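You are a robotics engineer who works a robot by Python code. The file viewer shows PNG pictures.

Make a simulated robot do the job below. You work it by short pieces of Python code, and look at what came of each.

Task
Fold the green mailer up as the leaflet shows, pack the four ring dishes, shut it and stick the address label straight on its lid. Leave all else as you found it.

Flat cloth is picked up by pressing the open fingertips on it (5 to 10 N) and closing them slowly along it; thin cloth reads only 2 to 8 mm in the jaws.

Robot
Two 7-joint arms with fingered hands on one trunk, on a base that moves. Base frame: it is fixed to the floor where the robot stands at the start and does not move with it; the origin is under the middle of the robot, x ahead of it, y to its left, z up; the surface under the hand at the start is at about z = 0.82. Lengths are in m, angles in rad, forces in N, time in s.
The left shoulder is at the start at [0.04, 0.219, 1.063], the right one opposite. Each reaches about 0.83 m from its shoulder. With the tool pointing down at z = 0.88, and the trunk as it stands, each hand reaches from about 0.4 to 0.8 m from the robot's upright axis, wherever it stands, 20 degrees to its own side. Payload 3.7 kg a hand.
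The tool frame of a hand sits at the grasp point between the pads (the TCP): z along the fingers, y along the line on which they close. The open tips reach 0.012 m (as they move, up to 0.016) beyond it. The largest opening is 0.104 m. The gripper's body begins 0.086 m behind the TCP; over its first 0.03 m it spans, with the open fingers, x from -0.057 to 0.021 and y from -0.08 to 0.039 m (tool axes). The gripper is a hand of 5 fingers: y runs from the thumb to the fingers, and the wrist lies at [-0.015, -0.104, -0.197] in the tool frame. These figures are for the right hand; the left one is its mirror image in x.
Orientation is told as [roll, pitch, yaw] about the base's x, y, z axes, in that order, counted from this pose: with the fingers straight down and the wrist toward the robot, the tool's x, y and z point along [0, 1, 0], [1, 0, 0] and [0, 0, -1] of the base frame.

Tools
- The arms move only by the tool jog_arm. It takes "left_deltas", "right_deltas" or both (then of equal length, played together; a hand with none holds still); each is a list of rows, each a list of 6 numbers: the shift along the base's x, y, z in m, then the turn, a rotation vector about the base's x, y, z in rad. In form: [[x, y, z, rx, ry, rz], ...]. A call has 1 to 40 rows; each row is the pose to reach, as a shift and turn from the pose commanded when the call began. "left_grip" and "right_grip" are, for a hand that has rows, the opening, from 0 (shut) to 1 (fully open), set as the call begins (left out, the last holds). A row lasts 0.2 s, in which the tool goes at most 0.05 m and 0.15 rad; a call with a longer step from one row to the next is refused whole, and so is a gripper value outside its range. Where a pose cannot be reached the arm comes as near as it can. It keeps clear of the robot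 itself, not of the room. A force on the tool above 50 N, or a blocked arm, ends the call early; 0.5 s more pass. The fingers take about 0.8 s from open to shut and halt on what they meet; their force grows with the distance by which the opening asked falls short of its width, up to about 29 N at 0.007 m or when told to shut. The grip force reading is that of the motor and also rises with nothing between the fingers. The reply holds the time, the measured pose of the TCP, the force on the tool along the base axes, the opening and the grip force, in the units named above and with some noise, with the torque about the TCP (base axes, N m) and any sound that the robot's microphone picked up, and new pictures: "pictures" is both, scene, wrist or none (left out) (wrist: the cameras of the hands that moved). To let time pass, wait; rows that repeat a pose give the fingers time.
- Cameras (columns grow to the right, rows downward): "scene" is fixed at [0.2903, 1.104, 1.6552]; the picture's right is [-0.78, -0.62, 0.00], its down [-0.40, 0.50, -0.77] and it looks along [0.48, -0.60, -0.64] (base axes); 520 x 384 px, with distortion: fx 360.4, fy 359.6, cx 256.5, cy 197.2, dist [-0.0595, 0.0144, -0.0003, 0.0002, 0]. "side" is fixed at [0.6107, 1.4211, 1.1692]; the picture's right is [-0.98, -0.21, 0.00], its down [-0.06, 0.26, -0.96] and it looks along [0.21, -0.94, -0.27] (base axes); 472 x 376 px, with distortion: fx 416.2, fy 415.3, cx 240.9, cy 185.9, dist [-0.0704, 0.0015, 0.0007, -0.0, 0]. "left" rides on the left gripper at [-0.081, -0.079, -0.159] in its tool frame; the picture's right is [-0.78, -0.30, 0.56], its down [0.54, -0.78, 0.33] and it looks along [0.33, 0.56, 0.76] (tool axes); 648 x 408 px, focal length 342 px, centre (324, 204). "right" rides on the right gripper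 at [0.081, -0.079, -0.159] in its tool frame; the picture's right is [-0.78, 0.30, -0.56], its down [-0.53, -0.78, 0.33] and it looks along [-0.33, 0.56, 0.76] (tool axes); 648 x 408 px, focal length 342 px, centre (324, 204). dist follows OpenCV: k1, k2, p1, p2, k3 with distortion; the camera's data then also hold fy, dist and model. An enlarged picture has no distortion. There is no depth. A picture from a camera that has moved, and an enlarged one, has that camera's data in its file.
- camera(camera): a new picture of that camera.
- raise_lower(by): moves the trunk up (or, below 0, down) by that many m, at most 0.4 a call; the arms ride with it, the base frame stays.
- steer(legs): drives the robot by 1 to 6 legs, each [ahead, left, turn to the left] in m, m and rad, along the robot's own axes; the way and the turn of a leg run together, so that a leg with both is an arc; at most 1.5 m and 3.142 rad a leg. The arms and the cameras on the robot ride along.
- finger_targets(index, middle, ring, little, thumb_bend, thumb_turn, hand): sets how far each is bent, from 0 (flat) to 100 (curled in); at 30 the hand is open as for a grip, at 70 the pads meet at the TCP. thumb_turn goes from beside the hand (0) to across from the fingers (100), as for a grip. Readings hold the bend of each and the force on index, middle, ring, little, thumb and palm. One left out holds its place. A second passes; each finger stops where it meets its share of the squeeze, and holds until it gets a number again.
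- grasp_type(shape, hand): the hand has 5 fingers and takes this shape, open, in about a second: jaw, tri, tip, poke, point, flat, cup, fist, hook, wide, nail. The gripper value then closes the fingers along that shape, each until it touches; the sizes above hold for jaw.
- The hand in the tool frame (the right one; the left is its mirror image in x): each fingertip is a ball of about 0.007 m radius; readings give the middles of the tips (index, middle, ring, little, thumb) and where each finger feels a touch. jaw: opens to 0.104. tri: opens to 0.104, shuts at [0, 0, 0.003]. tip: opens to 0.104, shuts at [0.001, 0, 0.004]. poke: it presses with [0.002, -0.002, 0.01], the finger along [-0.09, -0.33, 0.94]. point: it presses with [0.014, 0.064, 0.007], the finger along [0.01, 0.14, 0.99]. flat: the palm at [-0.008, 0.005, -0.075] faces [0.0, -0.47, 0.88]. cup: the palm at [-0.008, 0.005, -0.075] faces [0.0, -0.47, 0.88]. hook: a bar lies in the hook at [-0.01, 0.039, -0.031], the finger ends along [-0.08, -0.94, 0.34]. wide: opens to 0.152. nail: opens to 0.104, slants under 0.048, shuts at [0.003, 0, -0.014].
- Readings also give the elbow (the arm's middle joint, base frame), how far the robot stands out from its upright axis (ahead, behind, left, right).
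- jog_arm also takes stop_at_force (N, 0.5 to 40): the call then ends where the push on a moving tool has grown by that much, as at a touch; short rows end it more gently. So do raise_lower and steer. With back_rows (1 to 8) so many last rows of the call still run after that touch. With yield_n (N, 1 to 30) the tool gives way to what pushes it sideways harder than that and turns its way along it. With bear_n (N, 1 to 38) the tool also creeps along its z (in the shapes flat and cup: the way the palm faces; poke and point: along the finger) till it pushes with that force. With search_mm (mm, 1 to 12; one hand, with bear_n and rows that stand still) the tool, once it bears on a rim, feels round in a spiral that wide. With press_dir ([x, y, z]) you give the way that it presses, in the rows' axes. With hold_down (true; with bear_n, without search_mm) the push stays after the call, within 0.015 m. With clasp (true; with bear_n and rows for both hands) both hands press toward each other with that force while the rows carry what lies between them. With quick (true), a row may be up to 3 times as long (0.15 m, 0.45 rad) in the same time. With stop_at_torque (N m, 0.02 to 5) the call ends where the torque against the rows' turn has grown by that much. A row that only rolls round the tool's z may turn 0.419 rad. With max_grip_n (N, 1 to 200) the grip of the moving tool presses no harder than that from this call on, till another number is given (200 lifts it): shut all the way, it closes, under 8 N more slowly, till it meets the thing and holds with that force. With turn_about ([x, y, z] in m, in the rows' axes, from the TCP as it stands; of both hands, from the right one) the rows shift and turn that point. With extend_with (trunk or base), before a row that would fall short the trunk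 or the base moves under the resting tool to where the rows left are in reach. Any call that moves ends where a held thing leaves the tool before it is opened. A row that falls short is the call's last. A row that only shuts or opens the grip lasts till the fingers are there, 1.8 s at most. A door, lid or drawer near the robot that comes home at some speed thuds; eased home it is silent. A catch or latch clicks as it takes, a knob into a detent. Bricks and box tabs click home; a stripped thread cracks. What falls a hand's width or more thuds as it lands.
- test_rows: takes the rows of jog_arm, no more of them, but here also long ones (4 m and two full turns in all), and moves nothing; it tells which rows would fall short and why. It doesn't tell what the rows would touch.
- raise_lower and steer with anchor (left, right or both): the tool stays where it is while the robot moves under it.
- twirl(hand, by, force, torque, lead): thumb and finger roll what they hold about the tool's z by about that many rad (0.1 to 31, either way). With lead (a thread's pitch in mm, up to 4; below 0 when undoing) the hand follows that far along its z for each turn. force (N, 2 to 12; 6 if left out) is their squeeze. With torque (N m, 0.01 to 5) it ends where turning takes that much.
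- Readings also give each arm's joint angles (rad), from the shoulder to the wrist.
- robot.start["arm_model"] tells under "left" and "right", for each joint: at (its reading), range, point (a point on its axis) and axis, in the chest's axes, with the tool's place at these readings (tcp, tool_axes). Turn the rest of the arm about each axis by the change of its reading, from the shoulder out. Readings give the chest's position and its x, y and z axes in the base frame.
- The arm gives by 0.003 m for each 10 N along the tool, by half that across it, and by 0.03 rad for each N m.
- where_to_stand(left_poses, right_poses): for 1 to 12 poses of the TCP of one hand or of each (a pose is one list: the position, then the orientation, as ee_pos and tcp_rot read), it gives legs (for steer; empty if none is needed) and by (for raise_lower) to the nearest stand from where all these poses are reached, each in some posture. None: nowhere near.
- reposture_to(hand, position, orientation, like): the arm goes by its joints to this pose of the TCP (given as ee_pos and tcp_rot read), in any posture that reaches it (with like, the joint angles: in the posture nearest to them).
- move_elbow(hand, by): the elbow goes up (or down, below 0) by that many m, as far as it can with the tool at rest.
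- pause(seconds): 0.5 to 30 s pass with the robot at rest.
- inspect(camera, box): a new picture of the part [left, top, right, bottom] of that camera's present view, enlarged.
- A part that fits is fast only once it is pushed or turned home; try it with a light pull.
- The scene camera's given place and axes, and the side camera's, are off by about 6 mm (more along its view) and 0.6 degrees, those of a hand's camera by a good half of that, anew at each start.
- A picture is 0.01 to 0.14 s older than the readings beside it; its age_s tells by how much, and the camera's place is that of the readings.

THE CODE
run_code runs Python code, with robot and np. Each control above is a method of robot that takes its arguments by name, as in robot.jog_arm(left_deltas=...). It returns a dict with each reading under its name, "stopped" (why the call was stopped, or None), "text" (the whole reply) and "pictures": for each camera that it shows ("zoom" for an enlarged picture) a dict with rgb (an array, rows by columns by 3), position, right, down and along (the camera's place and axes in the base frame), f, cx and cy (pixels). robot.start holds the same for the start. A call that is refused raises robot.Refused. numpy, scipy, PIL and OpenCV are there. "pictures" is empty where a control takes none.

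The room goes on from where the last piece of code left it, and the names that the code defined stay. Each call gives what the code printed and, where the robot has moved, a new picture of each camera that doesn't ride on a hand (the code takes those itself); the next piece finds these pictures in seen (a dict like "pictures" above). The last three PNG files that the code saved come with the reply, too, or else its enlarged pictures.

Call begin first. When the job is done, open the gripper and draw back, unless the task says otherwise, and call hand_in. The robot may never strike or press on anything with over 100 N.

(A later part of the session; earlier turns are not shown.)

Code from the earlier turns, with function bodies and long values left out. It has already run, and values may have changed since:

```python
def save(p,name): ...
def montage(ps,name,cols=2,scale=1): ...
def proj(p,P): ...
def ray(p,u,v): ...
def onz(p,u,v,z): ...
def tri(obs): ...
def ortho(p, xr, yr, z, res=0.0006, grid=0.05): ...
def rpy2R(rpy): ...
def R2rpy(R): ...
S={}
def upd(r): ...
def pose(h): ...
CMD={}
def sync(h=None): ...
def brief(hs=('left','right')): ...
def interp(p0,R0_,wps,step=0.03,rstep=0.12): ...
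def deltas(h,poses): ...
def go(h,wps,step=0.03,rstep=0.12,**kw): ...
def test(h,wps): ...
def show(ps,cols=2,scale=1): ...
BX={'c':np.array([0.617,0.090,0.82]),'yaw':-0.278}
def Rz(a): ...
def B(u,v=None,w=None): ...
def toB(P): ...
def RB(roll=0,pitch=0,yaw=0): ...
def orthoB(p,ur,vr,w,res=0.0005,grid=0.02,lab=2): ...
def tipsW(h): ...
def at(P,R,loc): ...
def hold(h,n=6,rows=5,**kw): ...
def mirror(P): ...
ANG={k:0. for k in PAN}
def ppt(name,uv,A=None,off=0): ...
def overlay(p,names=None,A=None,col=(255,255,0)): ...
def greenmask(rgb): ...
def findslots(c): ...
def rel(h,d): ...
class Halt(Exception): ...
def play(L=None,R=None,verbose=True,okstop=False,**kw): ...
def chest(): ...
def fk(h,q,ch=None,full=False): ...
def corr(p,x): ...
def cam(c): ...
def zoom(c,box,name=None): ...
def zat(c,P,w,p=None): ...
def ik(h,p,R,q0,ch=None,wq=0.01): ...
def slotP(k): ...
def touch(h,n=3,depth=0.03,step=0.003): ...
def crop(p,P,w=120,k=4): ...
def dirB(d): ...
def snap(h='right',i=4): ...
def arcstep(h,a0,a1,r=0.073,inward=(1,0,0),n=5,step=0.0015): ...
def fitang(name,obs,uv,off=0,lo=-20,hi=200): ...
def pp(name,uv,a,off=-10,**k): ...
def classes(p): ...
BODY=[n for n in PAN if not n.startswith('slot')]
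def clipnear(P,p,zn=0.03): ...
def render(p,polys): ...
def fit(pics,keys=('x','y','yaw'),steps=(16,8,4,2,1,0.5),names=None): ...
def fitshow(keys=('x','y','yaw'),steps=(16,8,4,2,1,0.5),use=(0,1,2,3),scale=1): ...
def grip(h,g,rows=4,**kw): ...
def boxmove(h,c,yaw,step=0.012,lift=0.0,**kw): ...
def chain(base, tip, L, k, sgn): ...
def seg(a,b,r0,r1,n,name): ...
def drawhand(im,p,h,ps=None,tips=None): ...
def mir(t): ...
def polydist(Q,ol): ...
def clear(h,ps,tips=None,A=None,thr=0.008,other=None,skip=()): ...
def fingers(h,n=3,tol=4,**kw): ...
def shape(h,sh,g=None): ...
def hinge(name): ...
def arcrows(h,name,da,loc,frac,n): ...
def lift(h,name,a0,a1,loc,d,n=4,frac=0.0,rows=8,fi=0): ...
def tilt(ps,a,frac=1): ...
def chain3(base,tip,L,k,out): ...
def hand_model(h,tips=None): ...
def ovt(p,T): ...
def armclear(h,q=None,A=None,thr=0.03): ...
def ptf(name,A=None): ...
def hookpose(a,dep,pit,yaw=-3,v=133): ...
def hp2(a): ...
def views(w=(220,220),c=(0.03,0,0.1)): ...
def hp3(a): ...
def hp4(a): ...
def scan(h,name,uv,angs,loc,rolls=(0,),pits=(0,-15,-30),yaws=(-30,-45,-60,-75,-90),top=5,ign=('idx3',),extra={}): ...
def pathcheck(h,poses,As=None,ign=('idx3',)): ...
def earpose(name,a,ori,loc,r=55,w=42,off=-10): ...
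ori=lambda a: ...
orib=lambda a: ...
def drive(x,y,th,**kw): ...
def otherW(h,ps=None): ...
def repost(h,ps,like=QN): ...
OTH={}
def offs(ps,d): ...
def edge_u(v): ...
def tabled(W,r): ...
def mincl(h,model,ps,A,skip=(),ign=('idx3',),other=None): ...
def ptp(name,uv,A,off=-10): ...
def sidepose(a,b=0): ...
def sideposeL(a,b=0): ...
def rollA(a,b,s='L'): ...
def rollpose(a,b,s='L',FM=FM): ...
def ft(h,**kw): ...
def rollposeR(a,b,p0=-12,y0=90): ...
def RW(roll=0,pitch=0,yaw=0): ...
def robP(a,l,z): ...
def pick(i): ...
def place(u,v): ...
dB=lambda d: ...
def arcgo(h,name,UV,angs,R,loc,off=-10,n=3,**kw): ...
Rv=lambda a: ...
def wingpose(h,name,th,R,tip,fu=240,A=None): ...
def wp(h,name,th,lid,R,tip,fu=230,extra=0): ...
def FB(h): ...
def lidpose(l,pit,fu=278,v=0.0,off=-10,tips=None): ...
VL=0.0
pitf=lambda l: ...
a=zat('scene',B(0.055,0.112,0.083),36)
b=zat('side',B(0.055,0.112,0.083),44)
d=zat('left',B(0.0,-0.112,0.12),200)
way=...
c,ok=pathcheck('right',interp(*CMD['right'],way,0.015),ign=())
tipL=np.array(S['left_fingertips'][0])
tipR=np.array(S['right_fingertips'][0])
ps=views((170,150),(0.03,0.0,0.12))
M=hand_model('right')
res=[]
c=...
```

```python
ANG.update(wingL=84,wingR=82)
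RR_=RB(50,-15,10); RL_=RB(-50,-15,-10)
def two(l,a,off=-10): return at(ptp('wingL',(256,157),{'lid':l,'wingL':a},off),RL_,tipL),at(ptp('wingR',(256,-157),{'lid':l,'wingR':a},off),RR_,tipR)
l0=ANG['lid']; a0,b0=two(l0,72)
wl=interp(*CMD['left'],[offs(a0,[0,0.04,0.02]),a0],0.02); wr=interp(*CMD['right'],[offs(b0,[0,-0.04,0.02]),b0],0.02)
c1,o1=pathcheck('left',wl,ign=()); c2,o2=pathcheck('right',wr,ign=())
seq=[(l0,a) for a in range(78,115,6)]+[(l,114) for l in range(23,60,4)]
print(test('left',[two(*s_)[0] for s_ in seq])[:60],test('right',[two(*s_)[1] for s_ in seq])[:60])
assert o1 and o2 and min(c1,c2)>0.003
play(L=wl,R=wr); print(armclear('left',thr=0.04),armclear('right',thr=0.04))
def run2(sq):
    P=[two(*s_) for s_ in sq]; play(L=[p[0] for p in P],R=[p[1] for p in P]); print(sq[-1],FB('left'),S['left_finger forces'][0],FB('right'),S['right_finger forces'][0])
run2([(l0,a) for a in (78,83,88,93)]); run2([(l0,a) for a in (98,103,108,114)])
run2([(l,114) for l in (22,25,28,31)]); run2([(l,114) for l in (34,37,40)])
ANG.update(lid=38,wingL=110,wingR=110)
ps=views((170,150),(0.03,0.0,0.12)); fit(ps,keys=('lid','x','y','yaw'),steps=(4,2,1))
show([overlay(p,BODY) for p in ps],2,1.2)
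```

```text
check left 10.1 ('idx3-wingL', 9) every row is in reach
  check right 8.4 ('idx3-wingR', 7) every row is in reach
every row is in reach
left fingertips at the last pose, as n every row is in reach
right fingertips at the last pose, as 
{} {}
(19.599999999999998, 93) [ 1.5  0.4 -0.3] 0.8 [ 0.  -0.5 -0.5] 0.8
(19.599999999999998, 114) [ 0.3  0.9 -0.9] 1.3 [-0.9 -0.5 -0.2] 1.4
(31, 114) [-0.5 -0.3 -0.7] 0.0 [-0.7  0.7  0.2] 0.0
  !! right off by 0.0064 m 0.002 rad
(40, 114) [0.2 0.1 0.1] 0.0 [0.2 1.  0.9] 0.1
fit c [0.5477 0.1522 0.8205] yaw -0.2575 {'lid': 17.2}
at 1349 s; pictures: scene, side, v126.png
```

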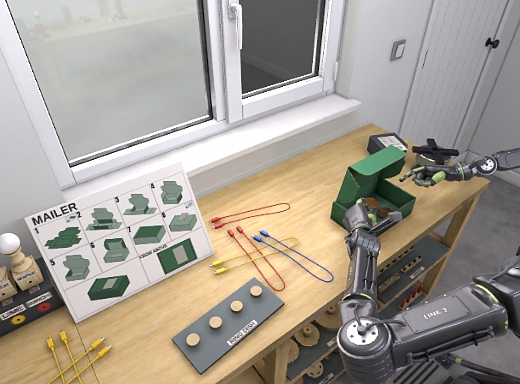

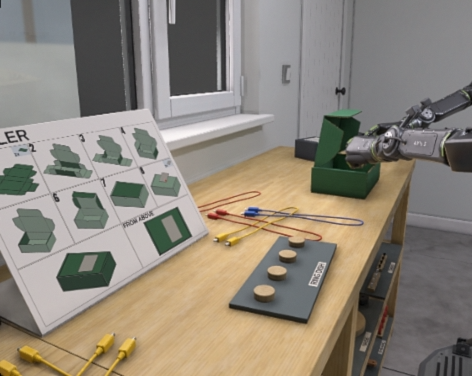

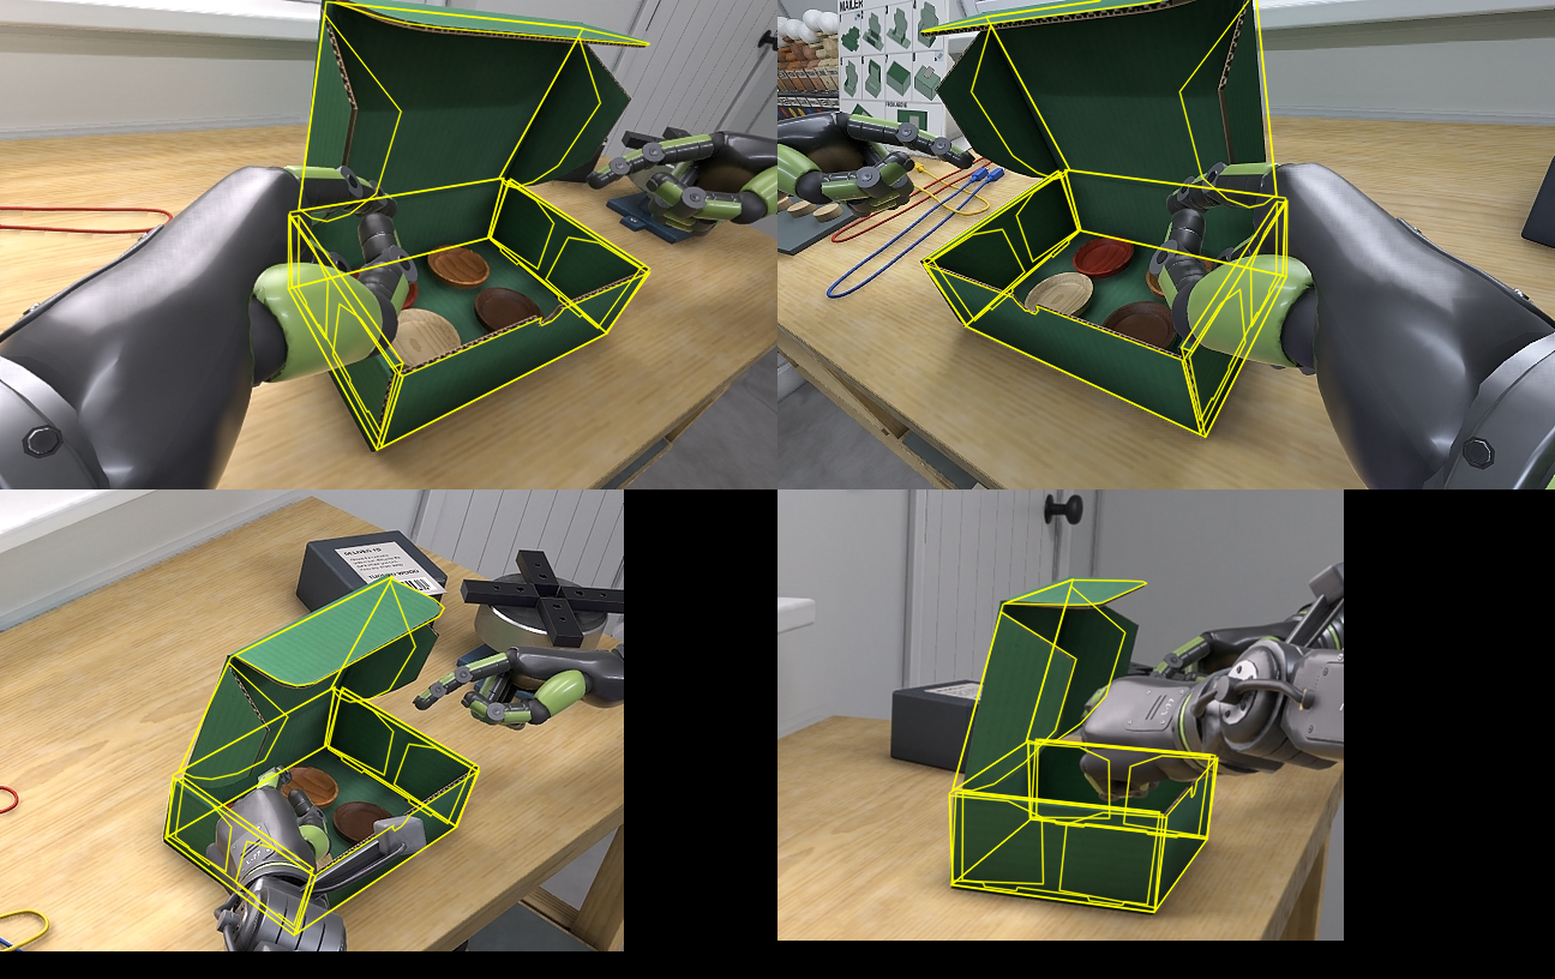

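```python
ANG.update(wingL=84,wingR=82)
play(L=interp(*CMD['left'],[rel('left',[-0.02,0.06,0.03])],0.02),R=interp(*CMD['right'],[rel('right',[-0.02,-0.06,0.03])],0.02))
ps=views((170,150),(0.03,0.0,0.12)); fit(ps,keys=('lid','x','y','yaw','tuck'),steps=(2,1,0.5))
l0=ANG['lid']; RT=RB(-15,-20,-10)
def lp(l,off=-10,t=None): return at(ptp('tuck',(313,20),{'lid':l,'tuck':ANG['tuck'] if t is None else t},off),RT,tipL)
wl=interp(*CMD['left'],[(B(-0.06,0.2,0.23),RB(-30,-15,-10)),offs(lp(l0),[-0.01,0.04,0.05]),lp(l0,-20)],0.02)
b0=two(l0,72)[1]; wr=interp(*CMD['right'],[offs(b0,[0,-0.02,0.0]),b0],0.02)
c1,o1=pathcheck('left',wl,ign=()); c2,o2=pathcheck('right',wr,ign=())
for l in (20,30,40,50,58):
    OTH['right']=two(l,96)[1]; print(l,mincl('left',hand_model('left'),lp(l,t=86),{'lid':l,'tuck':86},other=otherW('left')))
OTH['right']=None
print(test('left',[lp(l) for l in range(20,60,5)])[:80])
show([overlay(p,BODY) for p in ps],2,1.2)
```

```text
fit c [0.5479 0.1531 0.8205] yaw -0.2500 {'lid': 16.8, 'tuck': 78.0}
  check left 9.9 ('idx3-tuck', 15) every row is in reach
  check right 7.7 ('idx3-wingR', 3) every row is in reach
20 (0.0141, 'th2-tuck')
30 (0.0163, 'idx2-tuck')
40 (0.0159, 'idx2-tuck')
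50 (0.015, 'idx2-tuck')
58 (0.0139, 'idx2-tuck')
every row is in reach
left fingertips at the last pose, as now bent (base frame)
at 1351 s; pictures: scene, side, v127.png
```

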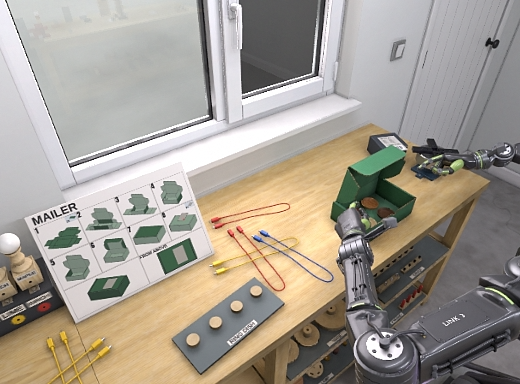

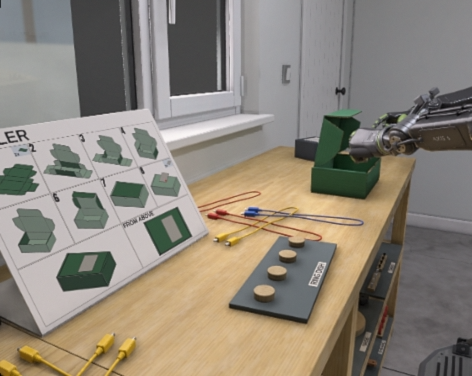

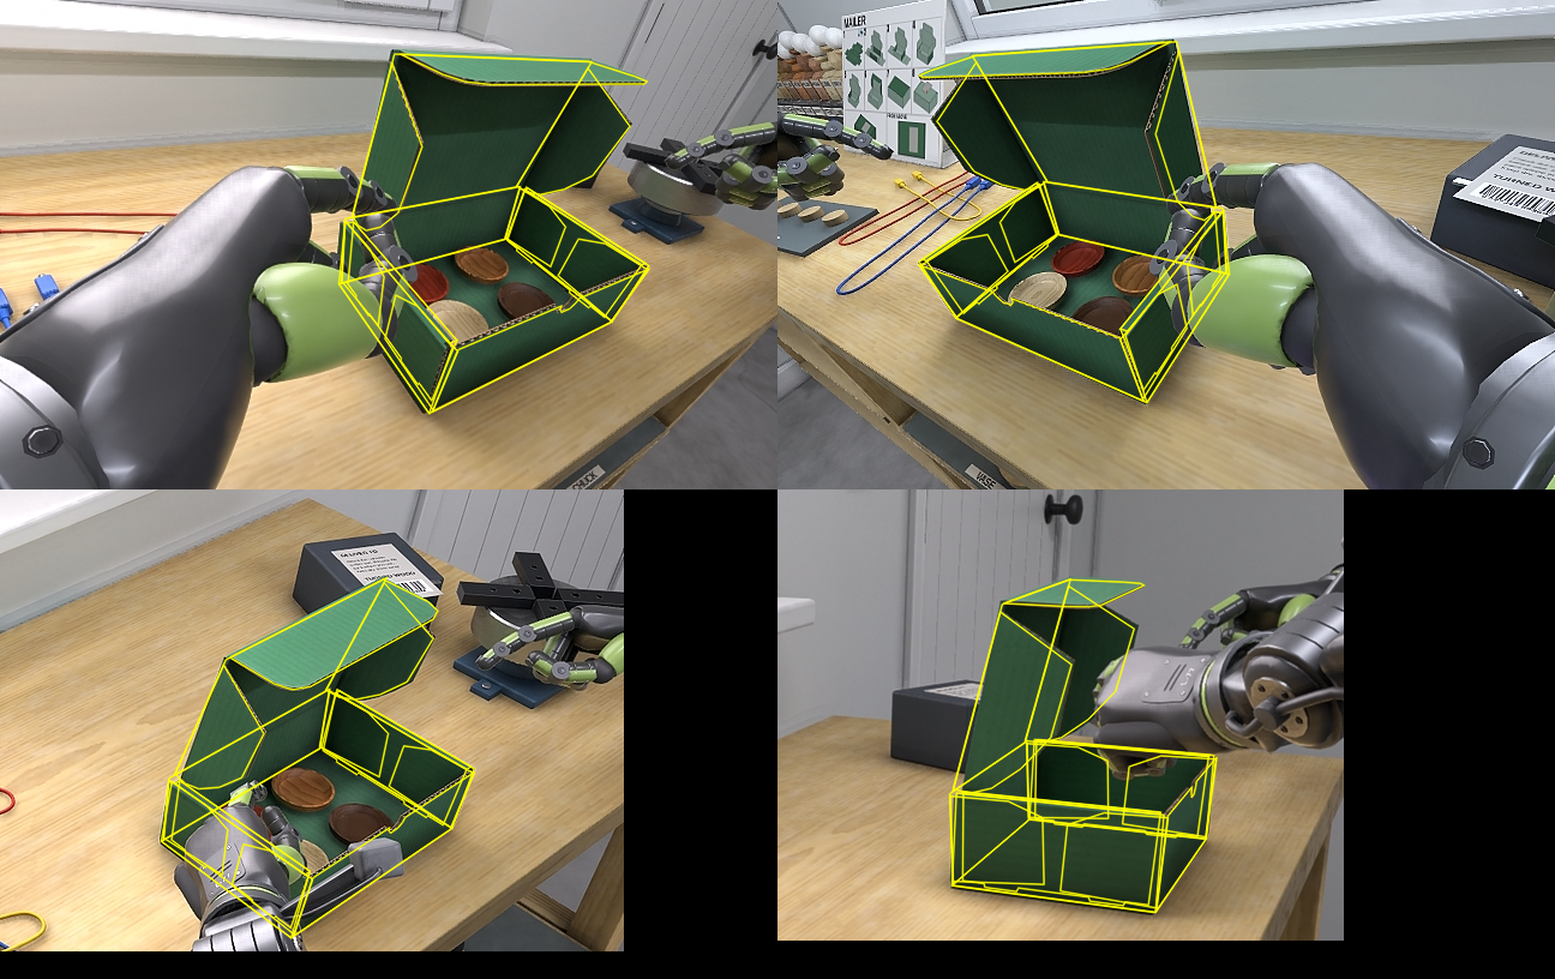

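```python
def rp(l,a): return at(ptp('wingR',(243,-150),{'lid':l,'wingR':a}),RR_,tipR)
b0=rp(l0,70); wr=interp(*CMD['right'],[offs(b0,[0,-0.02,0.0]),b0],0.02)
play(L=wl,R=wr)
play(L=[lp(l0,-14),lp(l0,-10),lp(l0+1,-9)],R=[rp(l0,80),rp(l0,88),rp(l0+1,96)])
def step2(l,a=97):
    k=min(1,(l-l0)/10)
    play(L=[lp(l,-9.5+3*k,ANG['tuck']+9*k)]*2,R=[rp(l,a)]*2); print(l,FB('left'),S['left_finger forces'][0],FB('right'),S['right_finger forces'][0])
for l in range(20,42,3):
    step2(l)
    if np.linalg.norm(FB('left'))>7 or (l>24 and S['left_finger forces'][0]<0.4): break
ANG.update(lid=l,wingR=95)
ps=views((170,150),(0.03,0.0,0.12)); show([ps[0],ps[1],overlay(ps[2],['lid','sideL','front']),overlay(ps[3],['lid','sideL','tuck']),zat('scene',B(0.04,0.112,0.09),50),zat('right',B(0.04,-0.112,0.09),200)],3,1)
```

```text
!! right off by 0.0061 m 0.006 rad
20 [ 0.4  0.1 -0.2] 0.5 [-0.5 -0.5  1.2] 0.2
  !! right off by 0.0064 m 0.002 rad
23 [-0.  -0.2  1.7] 1.9 [ 0.1 -0.6  0.3] 0.4
26 [-0.8  0.5  3. ] 3.3 [-0.2 -0.4 -1.1] 0.3
29 [-0.4 -0.1  3. ] 3.2 [ 0.7  0.1 -0.1] 0.2
32 [-1.3  0.4  4.7] 5.0 [ 0.2 -1.   1.3] 0.3
35 [-2.3 -0.9  4.1] 4.7 [0.9 0.3 0.2] 0.2
38 [-1.1 -0.4  3.7] 4.2 [-1.1 -1.4 -0.3] 0.3
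  !! right off by 0.0061 m 0.004 rad
41 [-1.2 -0.   2.9] 2.6 [0.  0.2 0. ] 0.2
at 1364 s; pictures: scene, side, v128.png
```

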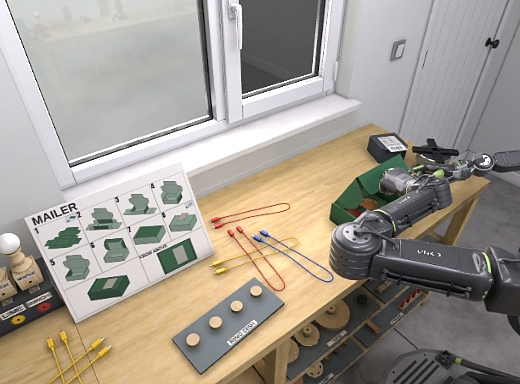

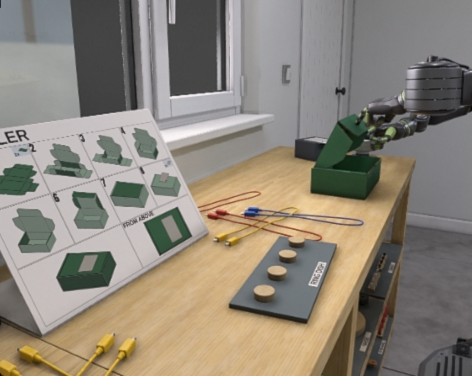

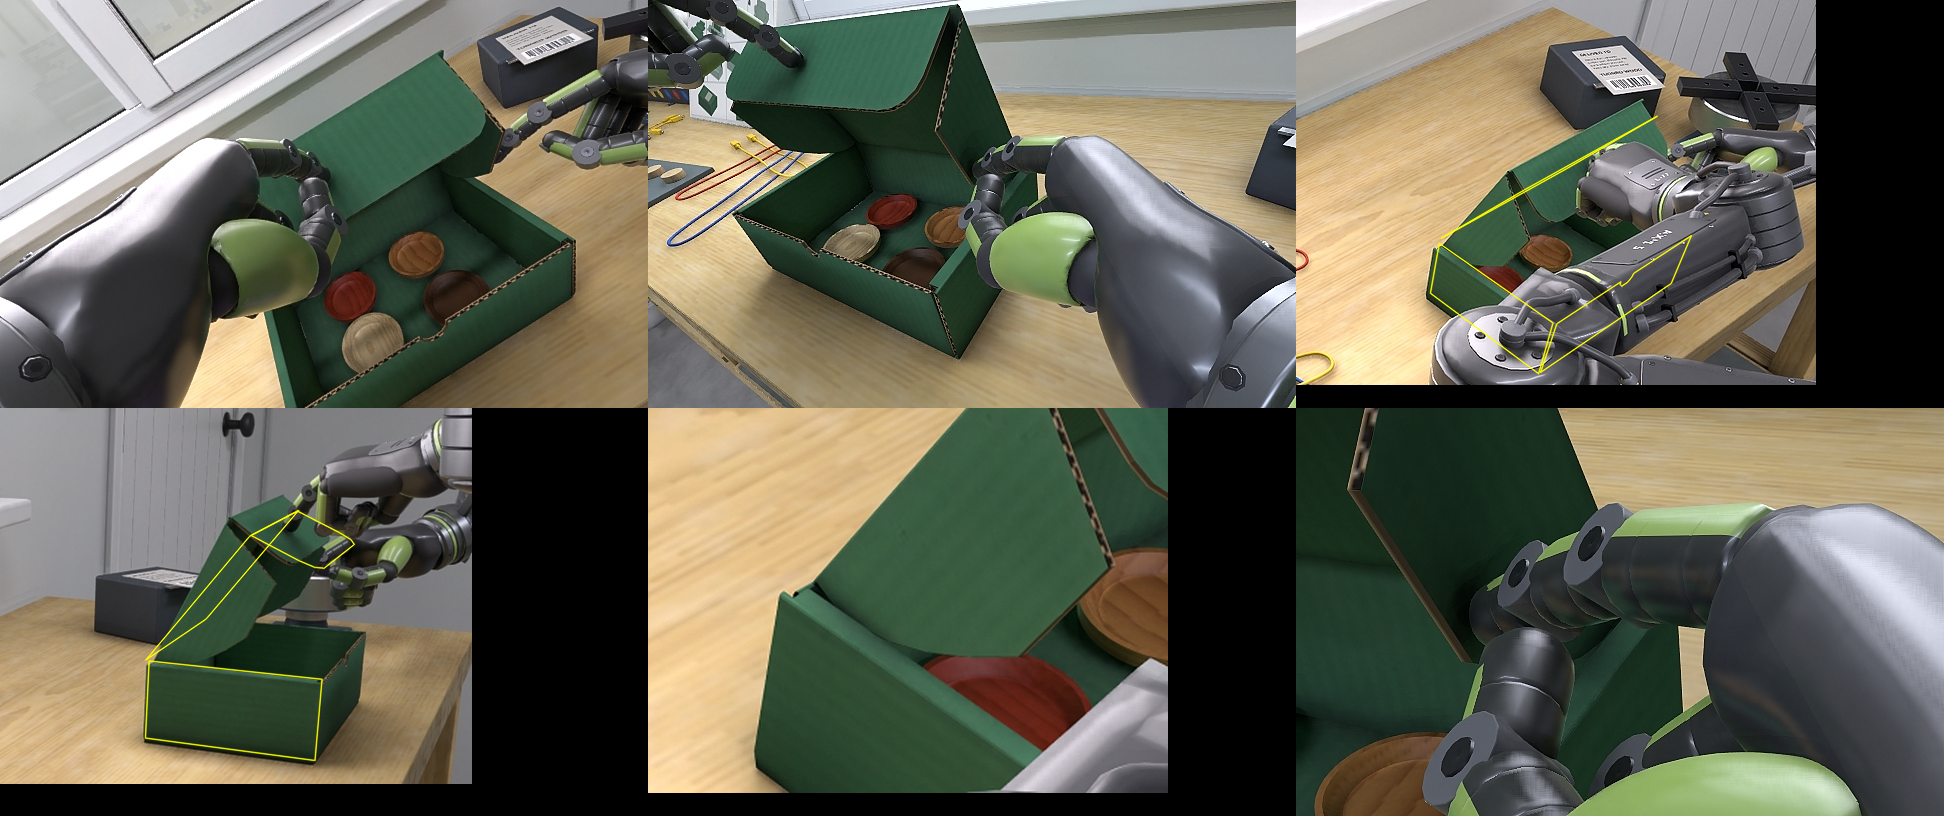

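```python
play(L=interp(*CMD['left'],[rel('left',[0.01,0,0.05]),rel('left',[0.0,0.03,0.10])],0.012),R=interp(*CMD['right'],[rel('right',[0.0,-0.04,0.01])],0.01))
shape('left','jaw',0.38); upd(robot.pause(seconds=1)); tL=np.array(S['left_fingertips']); print(tL)
ANG.update(lid=22,wingR=83)
ps=views((170,150),(0.03,0.0,0.12)); fit(ps,keys=('lid','x','y','yaw','tuck'),steps=(2,1,0.5))
def corner(l,t,pit,v=0.0,tips=None,offF=-10,offT=-10):
    T=tL if tips is None else tips; R=RB(0,pit,0); A=dict(ANG,lid=l,tuck=t)
    Rl,tl=ptf('lid',A); Rt,tt=ptf('tuck',A); Rb=Rz(-BX['yaw'])@R
    f=Rb@((T[0]+T[1])/2); th=Rb@T[4]
    Mx=np.array([Rl[:,2],Rt[:,2],[0,1,0]]); rhs=np.array([offF/1000+Rl[:,2]@(tl-f),offT/1000+Rt[:,2]@(tt-th),v])
    p=np.linalg.solve(Mx,rhs)
    return (B(p),R),(round(299-1000*((p+f-tl)@Rl)[0],1),round(1000*((p+th-tt)@Rt)[0]-299,1))
for l in (22,30,40,50,60):
    for pit in (25,15,5,-5):
        P,d=corner(l,86,pit); OTH['right']=rp(l,96)
        print(l,pit,d,mincl('left',hand_model('left'),P,{'lid':l,'tuck':86},ign=('idx3','mid3','ring3','th3'),other=otherW('left')))
OTH['right']=None
show([overlay(p,BODY) for p in ps],2,1.2)
```

```text
[[-0.0066  0.0265  0.0037]
 [ 0.011   0.0271  0.0032]
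 [ 0.0264  0.0281  0.0016]
 [ 0.042   0.0299 -0.0114]
 [-0.0004 -0.028   0.0037]]
fit c [0.546  0.1619 0.8205] yaw -0.2450 {'lid': 20.0, 'tuck': 79.6}
22 25 (np.float64(24.4), np.float64(31.5)) (0.0123, 'lit3-lid')
22 15 (np.float64(16.4), np.float64(37.3)) (0.0105, 'lit3-lid')
22 5 (np.float64(7.6), np.float64(41.6)) (0.0093, 'lit3-lid')
22 -5 (np.float64(-1.7), np.float64(44.4)) (0.0133, 'lit3-tuck')
30 25 (np.float64(30.2), np.float64(26.0)) (0.0134, 'lit3-lid')
30 15 (np.float64(22.9), np.float64(32.8)) (0.012, 'lit3-lid')
30 5 (np.float64(14.7), np.float64(38.3)) (0.0101, 'lit3-lid')
30 -5 (np.float64(5.8), np.float64(42.3)) (0.0096, 'lit3-lid')
40 25 (np.float64(36.2), np.float64(18.2)) (0.0144, 'lit3-lid')
40 15 (np.float64(30.2), np.float64(26.0)) (0.0134, 'lit3-lid')
40 5 (np.float64(22.9), np.float64(32.8)) (0.012, 'lit3-lid')
40 -5 (np.float64(14.7), np.float64(38.3)) (0.0101, 'lit3-lid')
50 25 (np.float64(40.8), np.float64(9.5)) (0.015, 'lit3-lid')
50 15 (np.float64(36.2), np.float64(18.2)) (0.0144, 'lit3-lid')
50 5 (np.float64(30.2), np.float64(26.0)) (0.0134, 'lit3-lid')
50 -5 (np.float64(22.9), np.float64(32.8)) (0.012, 'lit3-lid')
60 25 (np.float64(44.0), np.float64(0.3)) (0.0148, 'mid2-lid')
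60 15 (np.float64(40.8), np.float64(9.5)) (0.015, 'lit3-lid')
60 5 (np.float64(36.2), np.float64(18.2)) (0.0144, 'lit3-lid')
60 -5 (np.float64(30.2), np.float64(26.0)) (0.0134, 'lit3-lid')
at 1370 s; pictures: scene, side, v129.png
```

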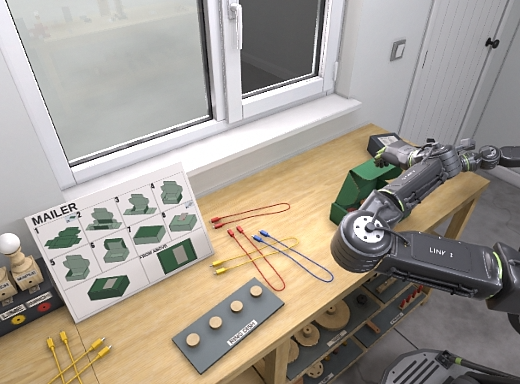

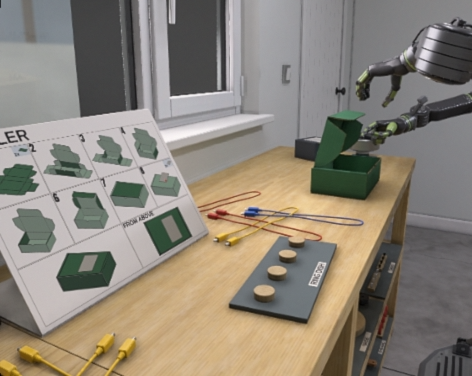

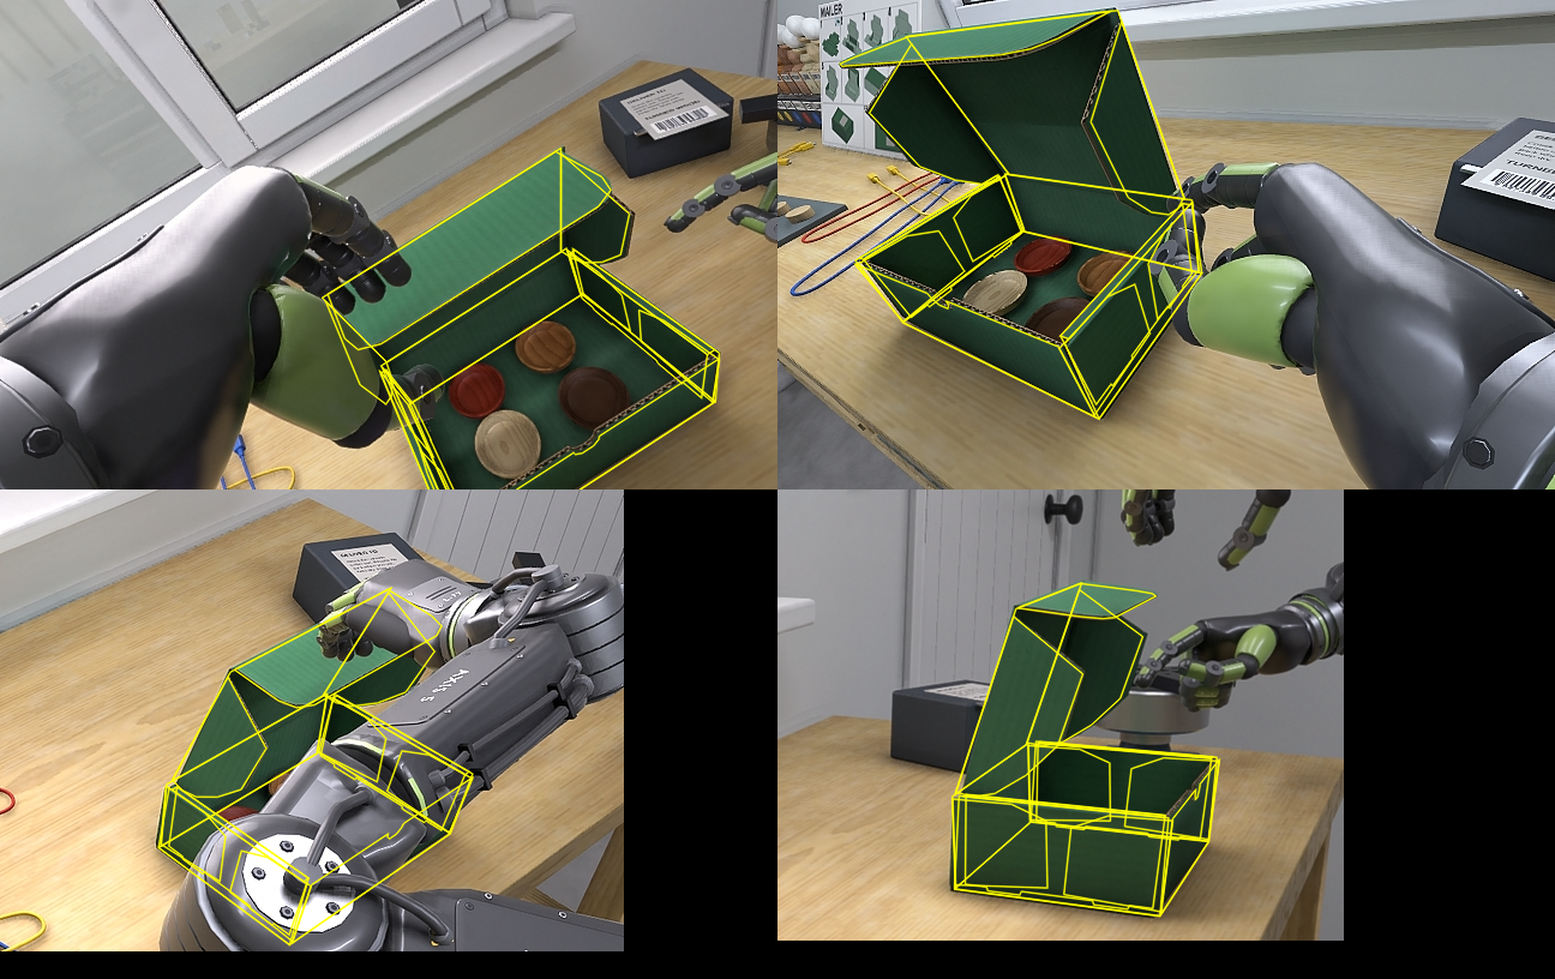

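```python
l0=ANG['lid']; t0=ANG['tuck']; pitc=lambda l: min(25,55-l)
def rp(l,a): return at(ptp('wingR',(247,-148),{'lid':l,'wingR':a}),RR_,tipR)
P0=corner(l0,t0,25,offF=-17,offT=-17)[0]
wl=interp(*CMD['left'],[offs(P0,[0.008,0,0.04]),P0],0.015); b0=rp(l0,72); wr=interp(*CMD['right'],[b0],0.012)
c1,o1=pathcheck('left',wl,ign=()); c2,o2=pathcheck('right',wr,ign=()); assert o1 and o2 and min(c1,c2)>0.001
play(L=wl,R=wr)
play(L=[corner(l0,t0,25,offF=o,offT=o)[0] for o in(-14,-11,-10)],R=[rp(l0,80),rp(l0,88),rp(l0,95)])
def step3(l,a=97,right=True):
    k=min(1,(l-l0)/10)
    play(L=[corner(l,t0+9*k,pitc(l),offF=-10+2*k,offT=-10+1*k)[0]]*2,R=[rp(l,a)]*2 if right else None); print(l,FB('left'),S['left_finger forces'],FB('right'),S['right_finger forces'][0])
for l in range(23,45,3):
    step3(l)
    if np.linalg.norm(FB('left'))>6.5: break
ANG.update(lid=l,wingR=95)
ps=views((170,150),(0.03,0.0,0.12)); show([ps[0],ps[1],overlay(ps[2],['lid','sideL','front']),overlay(ps[3],['lid','sideL','tuck']),zat('scene',B(0.04,0.112,0.09),50),zat('side',B(0.04,0.112,0.09),60)],3,1)
```

```text
check left 6.6 ('idx3-lid', 12) every row is in reach
  check right 8.1 ('idx3-wingR', 3) every row is in reach
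23 [0.2 0.  0.6] [0.1, 0.1, 0.0, 0.0, 0.9, 0.1] [-0.5  0.1  0.7] 0.4
26 [-0.2 -0.1  1.5] [0.4, 0.8, 0.0, 0.1, 1.3, 0.1] [-0.1 -0.   0.4] 0.5
29 [ 0.  -0.1  2.2] [0.0, 1.7, 0.1, 0.1, 1.5, 0.0] [ 0.2  0.6 -0.2] 0.4
32 [ 0.  -0.6  3. ] [0.1, 1.6, 0.0, 0.1, 2.0, 0.0] [ 0.7 -0.7  0.4] 0.3
35 [1.5 0.5 3.3] [0.4, 2.9, 0.0, 0.0, 1.6, 0.0] [0.3 0.6 0.2] 0.3
38 [2.  0.8 4.5] [0.4, 2.2, 0.1, 0.0, 2.7, 0.0] [-1.5 -0.5  0.2] 0.5
  !! right off by 0.0073 m 0.006 rad
41 [-0.   1.4  3.3] [0.3, 2.1, 0.0, 0.0, 1.7, 0.0] [-0.5 -0.4 -0.6] 0.3
44 [-1.   1.3  3.9] [0.2, 3.4, 0.0, 0.1, 2.8, 0.0] [-0.9 -0.4  0.1] 0.2
at 1382 s; pictures: scene, side, v130.png
```

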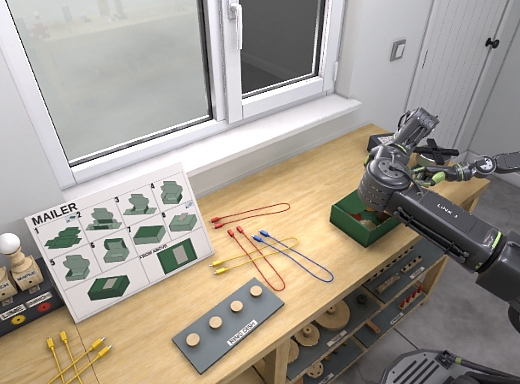

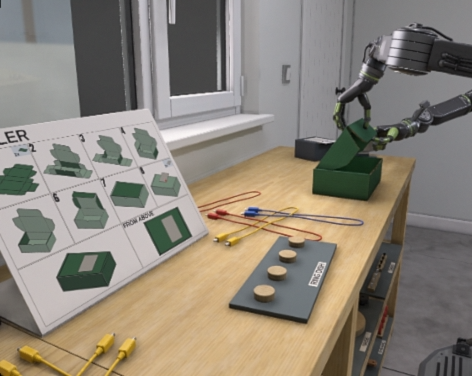

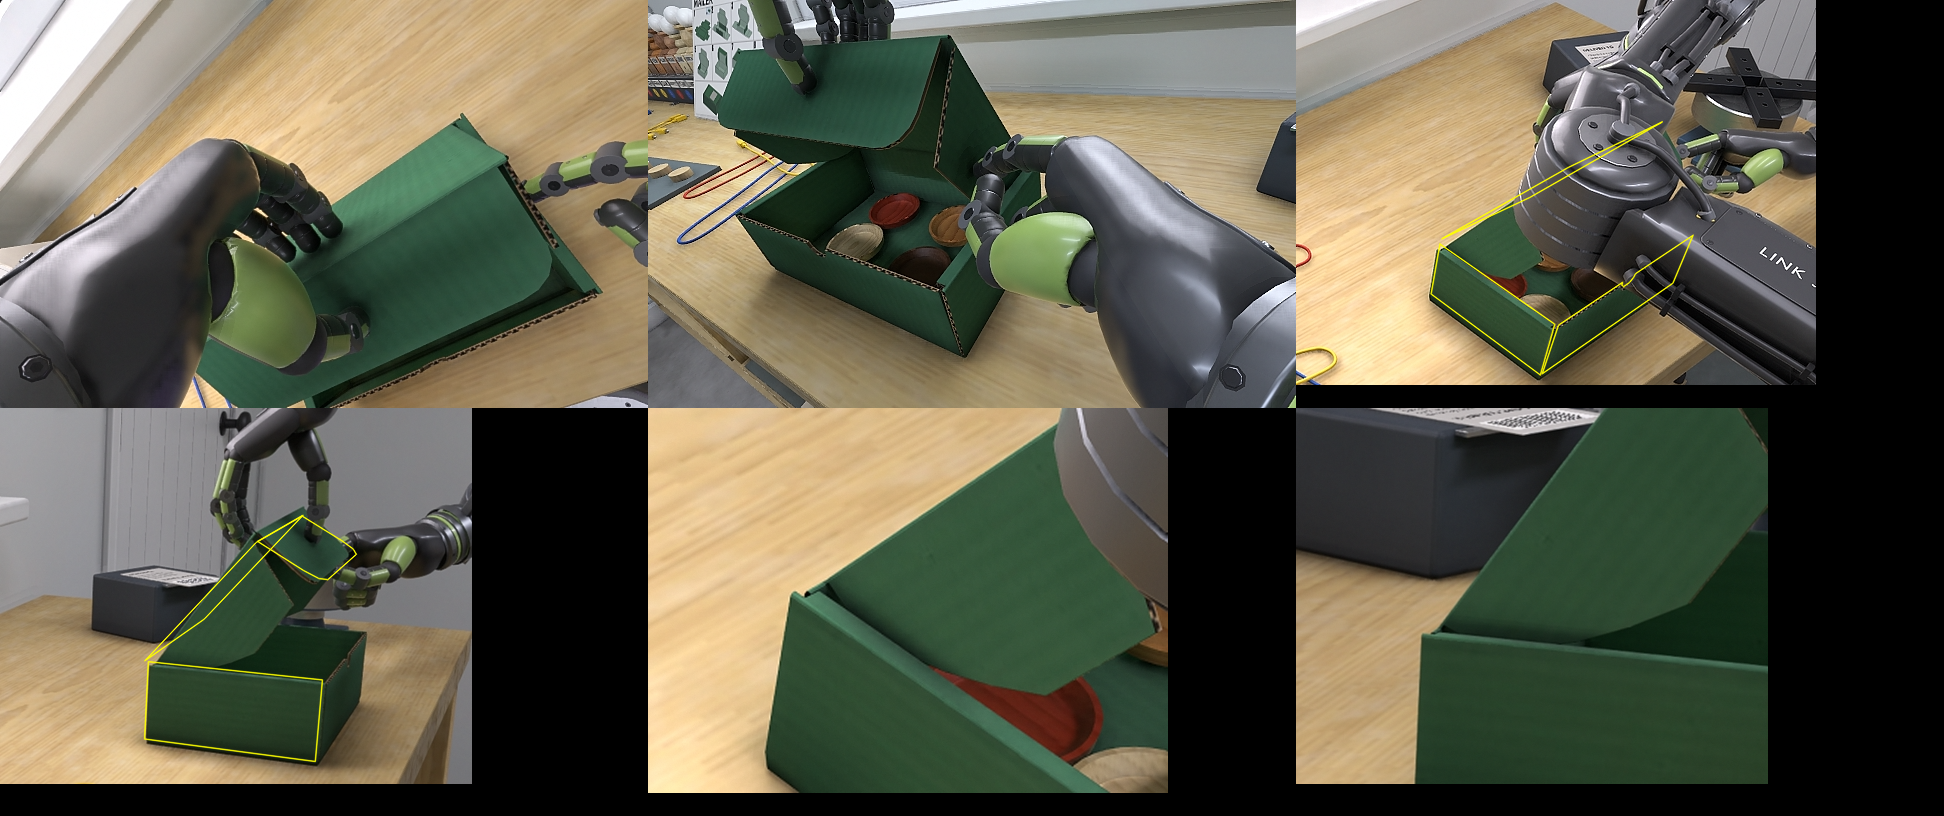

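```python
for l in range(47,58,3):
    step3(l)
    if np.linalg.norm(FB('left'))>7: break
go('right',rel('right',[-0.01,-0.05,0.03]),step=0.012)
ANG.update(lid=l-2,wingR=90,wingL=90,tuck=86)
ps=views((170,150),(0.03,0.0,0.12)); fit(ps,keys=('lid','x','y','yaw','tuck'),steps=(2,1,0.5)); brief()
show([ps[0],ps[1],overlay(ps[2],['lid','sideL','front']),overlay(ps[3],['lid','sideL','tuck']),zat('scene',B(0.02,0.112,0.09),70),zat('right',B(0.02,-0.112,0.09),250)],3,1)
```

```text
47 [-0.5  0.7  3.9] [1.1, 1.6, 0.0, 0.1, 3.4, 0.1] [-0.7 -0.1 -1.1] 0.2
  !! right off by 0.0067 m 0.003 rad
50 [-0.9  1.4  4.9] [0.3, 3.0, 0.1, 0.0, 3.0, 0.1] [ 0.5 -1.4  0.4] 0.6
53 [-1.2  2.1  3.6] [0.6, 2.8, 0.1, 0.0, 2.8, 0.0] [ 0.7 -1.2  0.3] 0.3
  !! right off by 0.0061 m 0.003 rad
56 [-2.1 -0.3  4.4] [0.4, 3.1, 0.1, 0.1, 3.6, 0.0] [ 0.3 -1.1  0.4] 0.3
fit c [0.5392 0.1677 0.8205] yaw -0.2450 {'lid': 53.2, 'tuck': 95.2}
left pos [0.5161 0.1673 0.9791] rpy [ 0.007 -0.013 -0.25 ] F [-2.1, 0.2, 2.8] w 0.0396 ff [0.0, 1.3, 0.1, 0.0, 2.5, 0.0]
right pos [0.4187 0.0072 0.922 ] rpy [ 0.875 -0.26  -0.086] F [-0.3, 0.1, 0.5] w 0.0959 ff [0.1, 0.0, 0.1, 0.0, 0.0, 0.0]
at 1387 s; pictures: scene, side, v131.png
```

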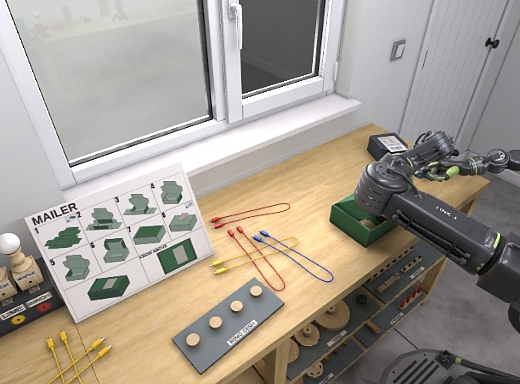

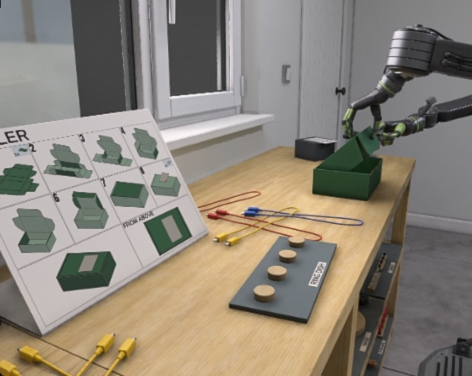

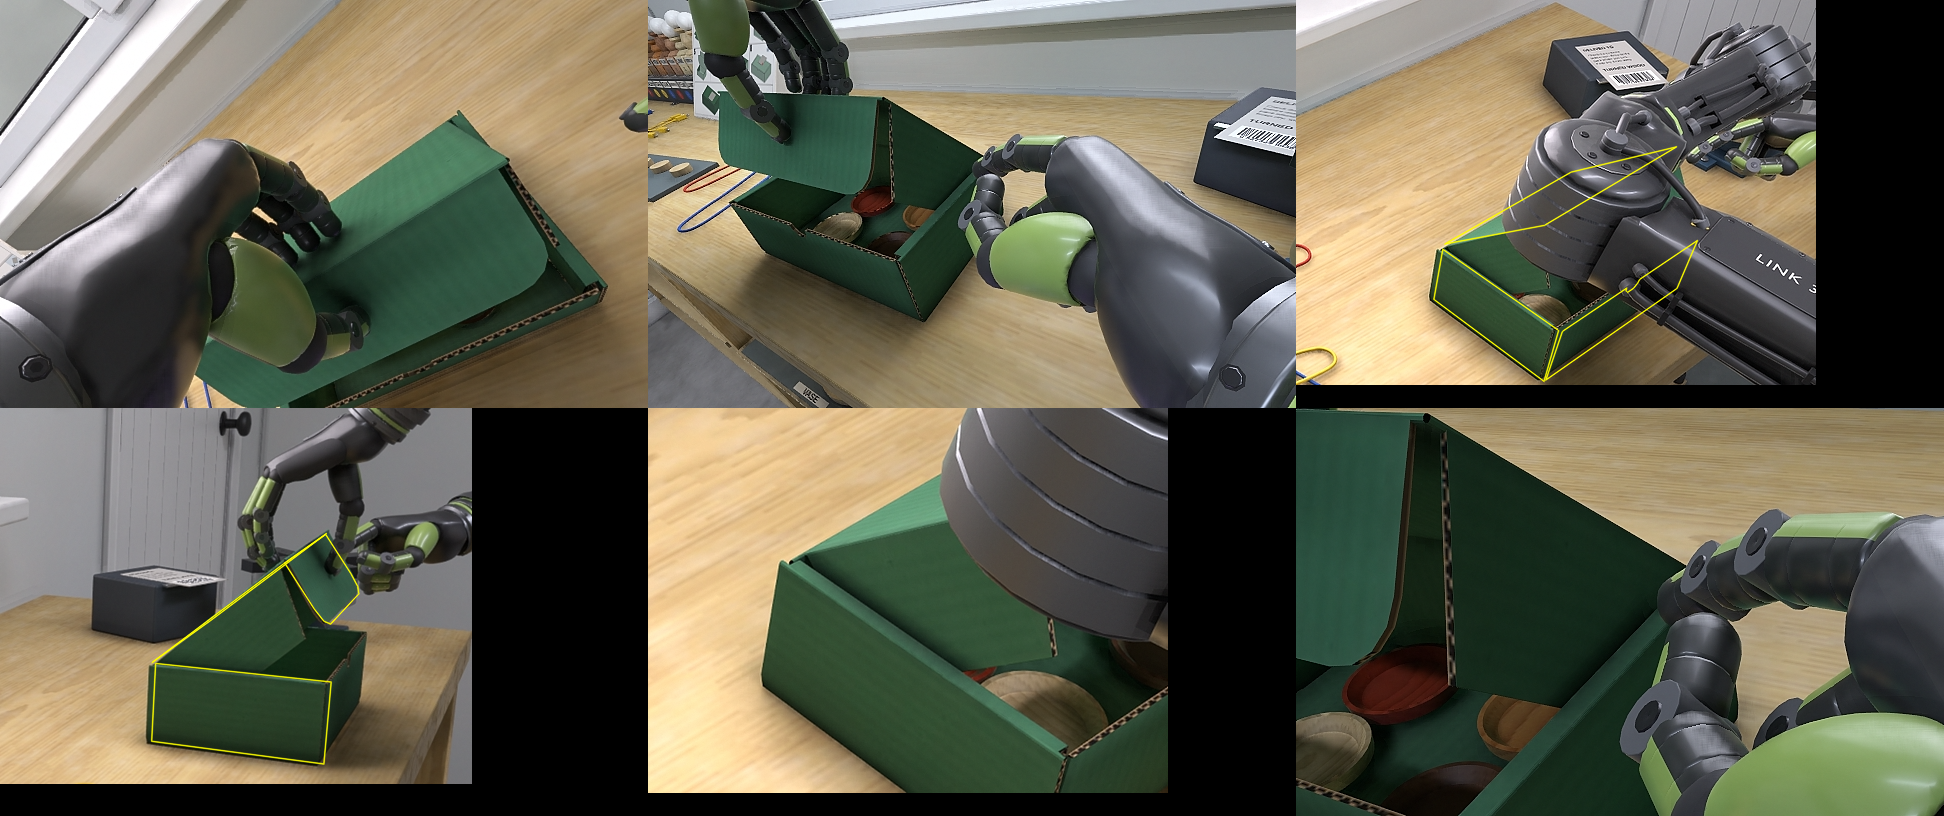

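```python
go('right',[(B(-0.02,-0.21,0.17),RB(20,-10,40))],step=0.025)
shape('right','tip',0.9); upd(robot.pause(seconds=0.6)); tR=np.array(S['right_fingertips']); mid=(tR[0]+tR[4])/2; print(tR[[0,4]])
M=hand_model('right'); res=[]
for ro in (0,10,20):
  for ya in (90,):
   for pi in (0,-10):
    for vv in (0,-0.02):
        R=RB(ro,pi,ya); P=at(B(0.096,vv,0.05),R,mid)
        c=min(mincl('right',M,P,{},ign=(),other=otherW('right')),mincl('right',M,P,{'lid':68},other=otherW('right',corner(68,104,-13)[0])))
        c2=(np.linalg.norm((P[0]+M[0]@P[1].T)[:,None]-otherW('right')[0],axis=-1)-otherW('right')[1]).min(1)-M[1]
        print(ro,pi,ya,vv,c,round(c2.min(),3),test('right',P).split('\n')[0][:170])
```

```text
!! right off by 0.0063 m 0.008 rad
[[ 0.0009  0.0539  0.0039]
 [-0.0005 -0.0553  0.0028]]
0 0 90 0 (-0.0029, 'th2-back') 0.034 every row is in reach
0 0 90 -0.02 (-0.0029, 'th2-back') 0.049 every row is in reach
0 -10 90 0 (-0.0043, 'th2-back') 0.049 every row is in reach
0 -10 90 -0.02 (-0.0043, 'th2-back') 0.052 every row is in reach
10 0 90 0 (0.0018, 'th2-back') 0.041 right hand would fall short: row 1 (row 1: the arm is stretched; short by 0.036 m and 0.122 rad; no clear posture reaches the last pose from here; it does with the base 0
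10 0 90 -0.02 (0.0018, 'th2-back') 0.059 right hand would fall short: row 1 (row 1: the arm is stretched; short by 0.032 m and 0.105 rad; no clear posture reaches the last pose from here; it does with the base 0
10 -10 90 0 (0.0017, 'th2-back') 0.066 right hand would fall short: row 1 (row 1: the arm is stretched; short by 0.035 m and 0.105 rad; no clear posture reaches the last pose from here; it does with the base 0
10 -10 90 -0.02 (0.0017, 'th2-back') 0.068 right hand would fall short: row 1 (row 1: the arm is stretched; short by 0.032 m and 0.105 rad; no clear posture reaches the last pose from here; it does with the base 0
20 0 90 0 (0.0037, 'idx3-back') 0.061 right hand would fall short: row 1 (row 1: the arm is stretched; short by 0.065 m and 0.209 rad; no clear posture reaches the last pose from here; it does with the base 0
20 0 90 -0.02 (0.0037, 'idx3-back') 0.075 right hand would fall short: row 1 (row 1: the arm is stretched; short by 0.061 m and 0.209 rad; no clear posture reaches the last pose from here; it does with the base 0
20 -10 90 0 (0.0029, 'idx3-back') 0.084 right hand would fall short: row 1 (row 1: the arm is stretched; short by 0.065 m and 0.209 rad; no clear posture reaches the last pose from here; it does with the base 0
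20 -10 90 -0.02 (0.0029, 'idx3-back') 0.084 right hand would fall short: row 1 (row 1: the arm is stretched; short by 0.061 m and 0.209 rad; no clear posture reaches the last pose from here; it does with the base 0
at 1392 s; pictures: scene, side
```

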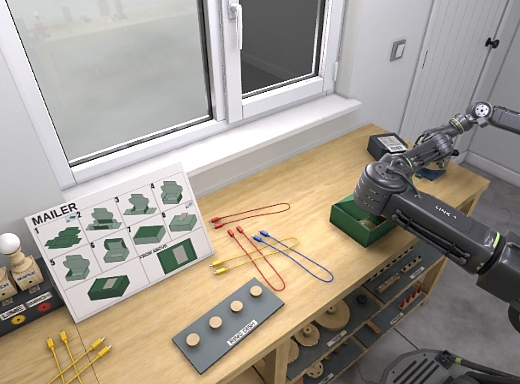

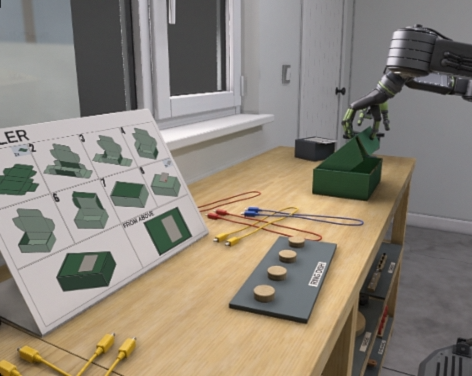

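```python
R=RB(0,-5,88); PB=at(B(0.100,-0.005,0.058),R,mid)
way=[(B(0.06,-0.2,0.17),RB(5,-8,70)),offs(PB,[0.012,-0.07,0.06]),offs(PB,[0.008,0,0.035]),offs(PB,[0.005,0,0]),PB]
c,ok=pathcheck('right',interp(*CMD['right'],way,0.015),ign=())
q,e,er=ik('right',*PB,np.array(S['right_joint angles'])); print(q,e,armclear('right',q,thr=0.06)); print(clear('right',PB,thr=0.015))
assert ok and c>0.0
go('right',way,step=0.02); brief(); print(toB(tipsW('right'))[[0,4]],armclear('right',thr=0.06))
ps=views((170,150),(0.03,0.0,0.12)); show([ps[0],overlay(ps[1],BODY),ps[2],overlay(ps[3],['lid','sideL','tuck'])],2,1.2)
```

```text
check right -0.2 ('th2-lid', 24) every row is in reach
[ 1.3706  0.0038 -1.212   0.3478  1.8844 -1.2988 -1.3682] 7.462003535326048e-05 {'fore-lid': 49, 'fore-tuck': 51, 'fore-wingR': 52}
{'idx2-back': 5, 'idx3-back': 6, 'th2-back': 0, 'th3-back': 1, 'idx2-lid': 6, 'idx3-lid': 7, 'th2-lid': 0, 'th3-lid': 3}
Traceback (most recent call last):
  File "code174", line 5, in <module>
    assert ok and c>0.0
           ^^^^^^^^^^^^
AssertionError
at 1392 s; pictures: scene, side
```

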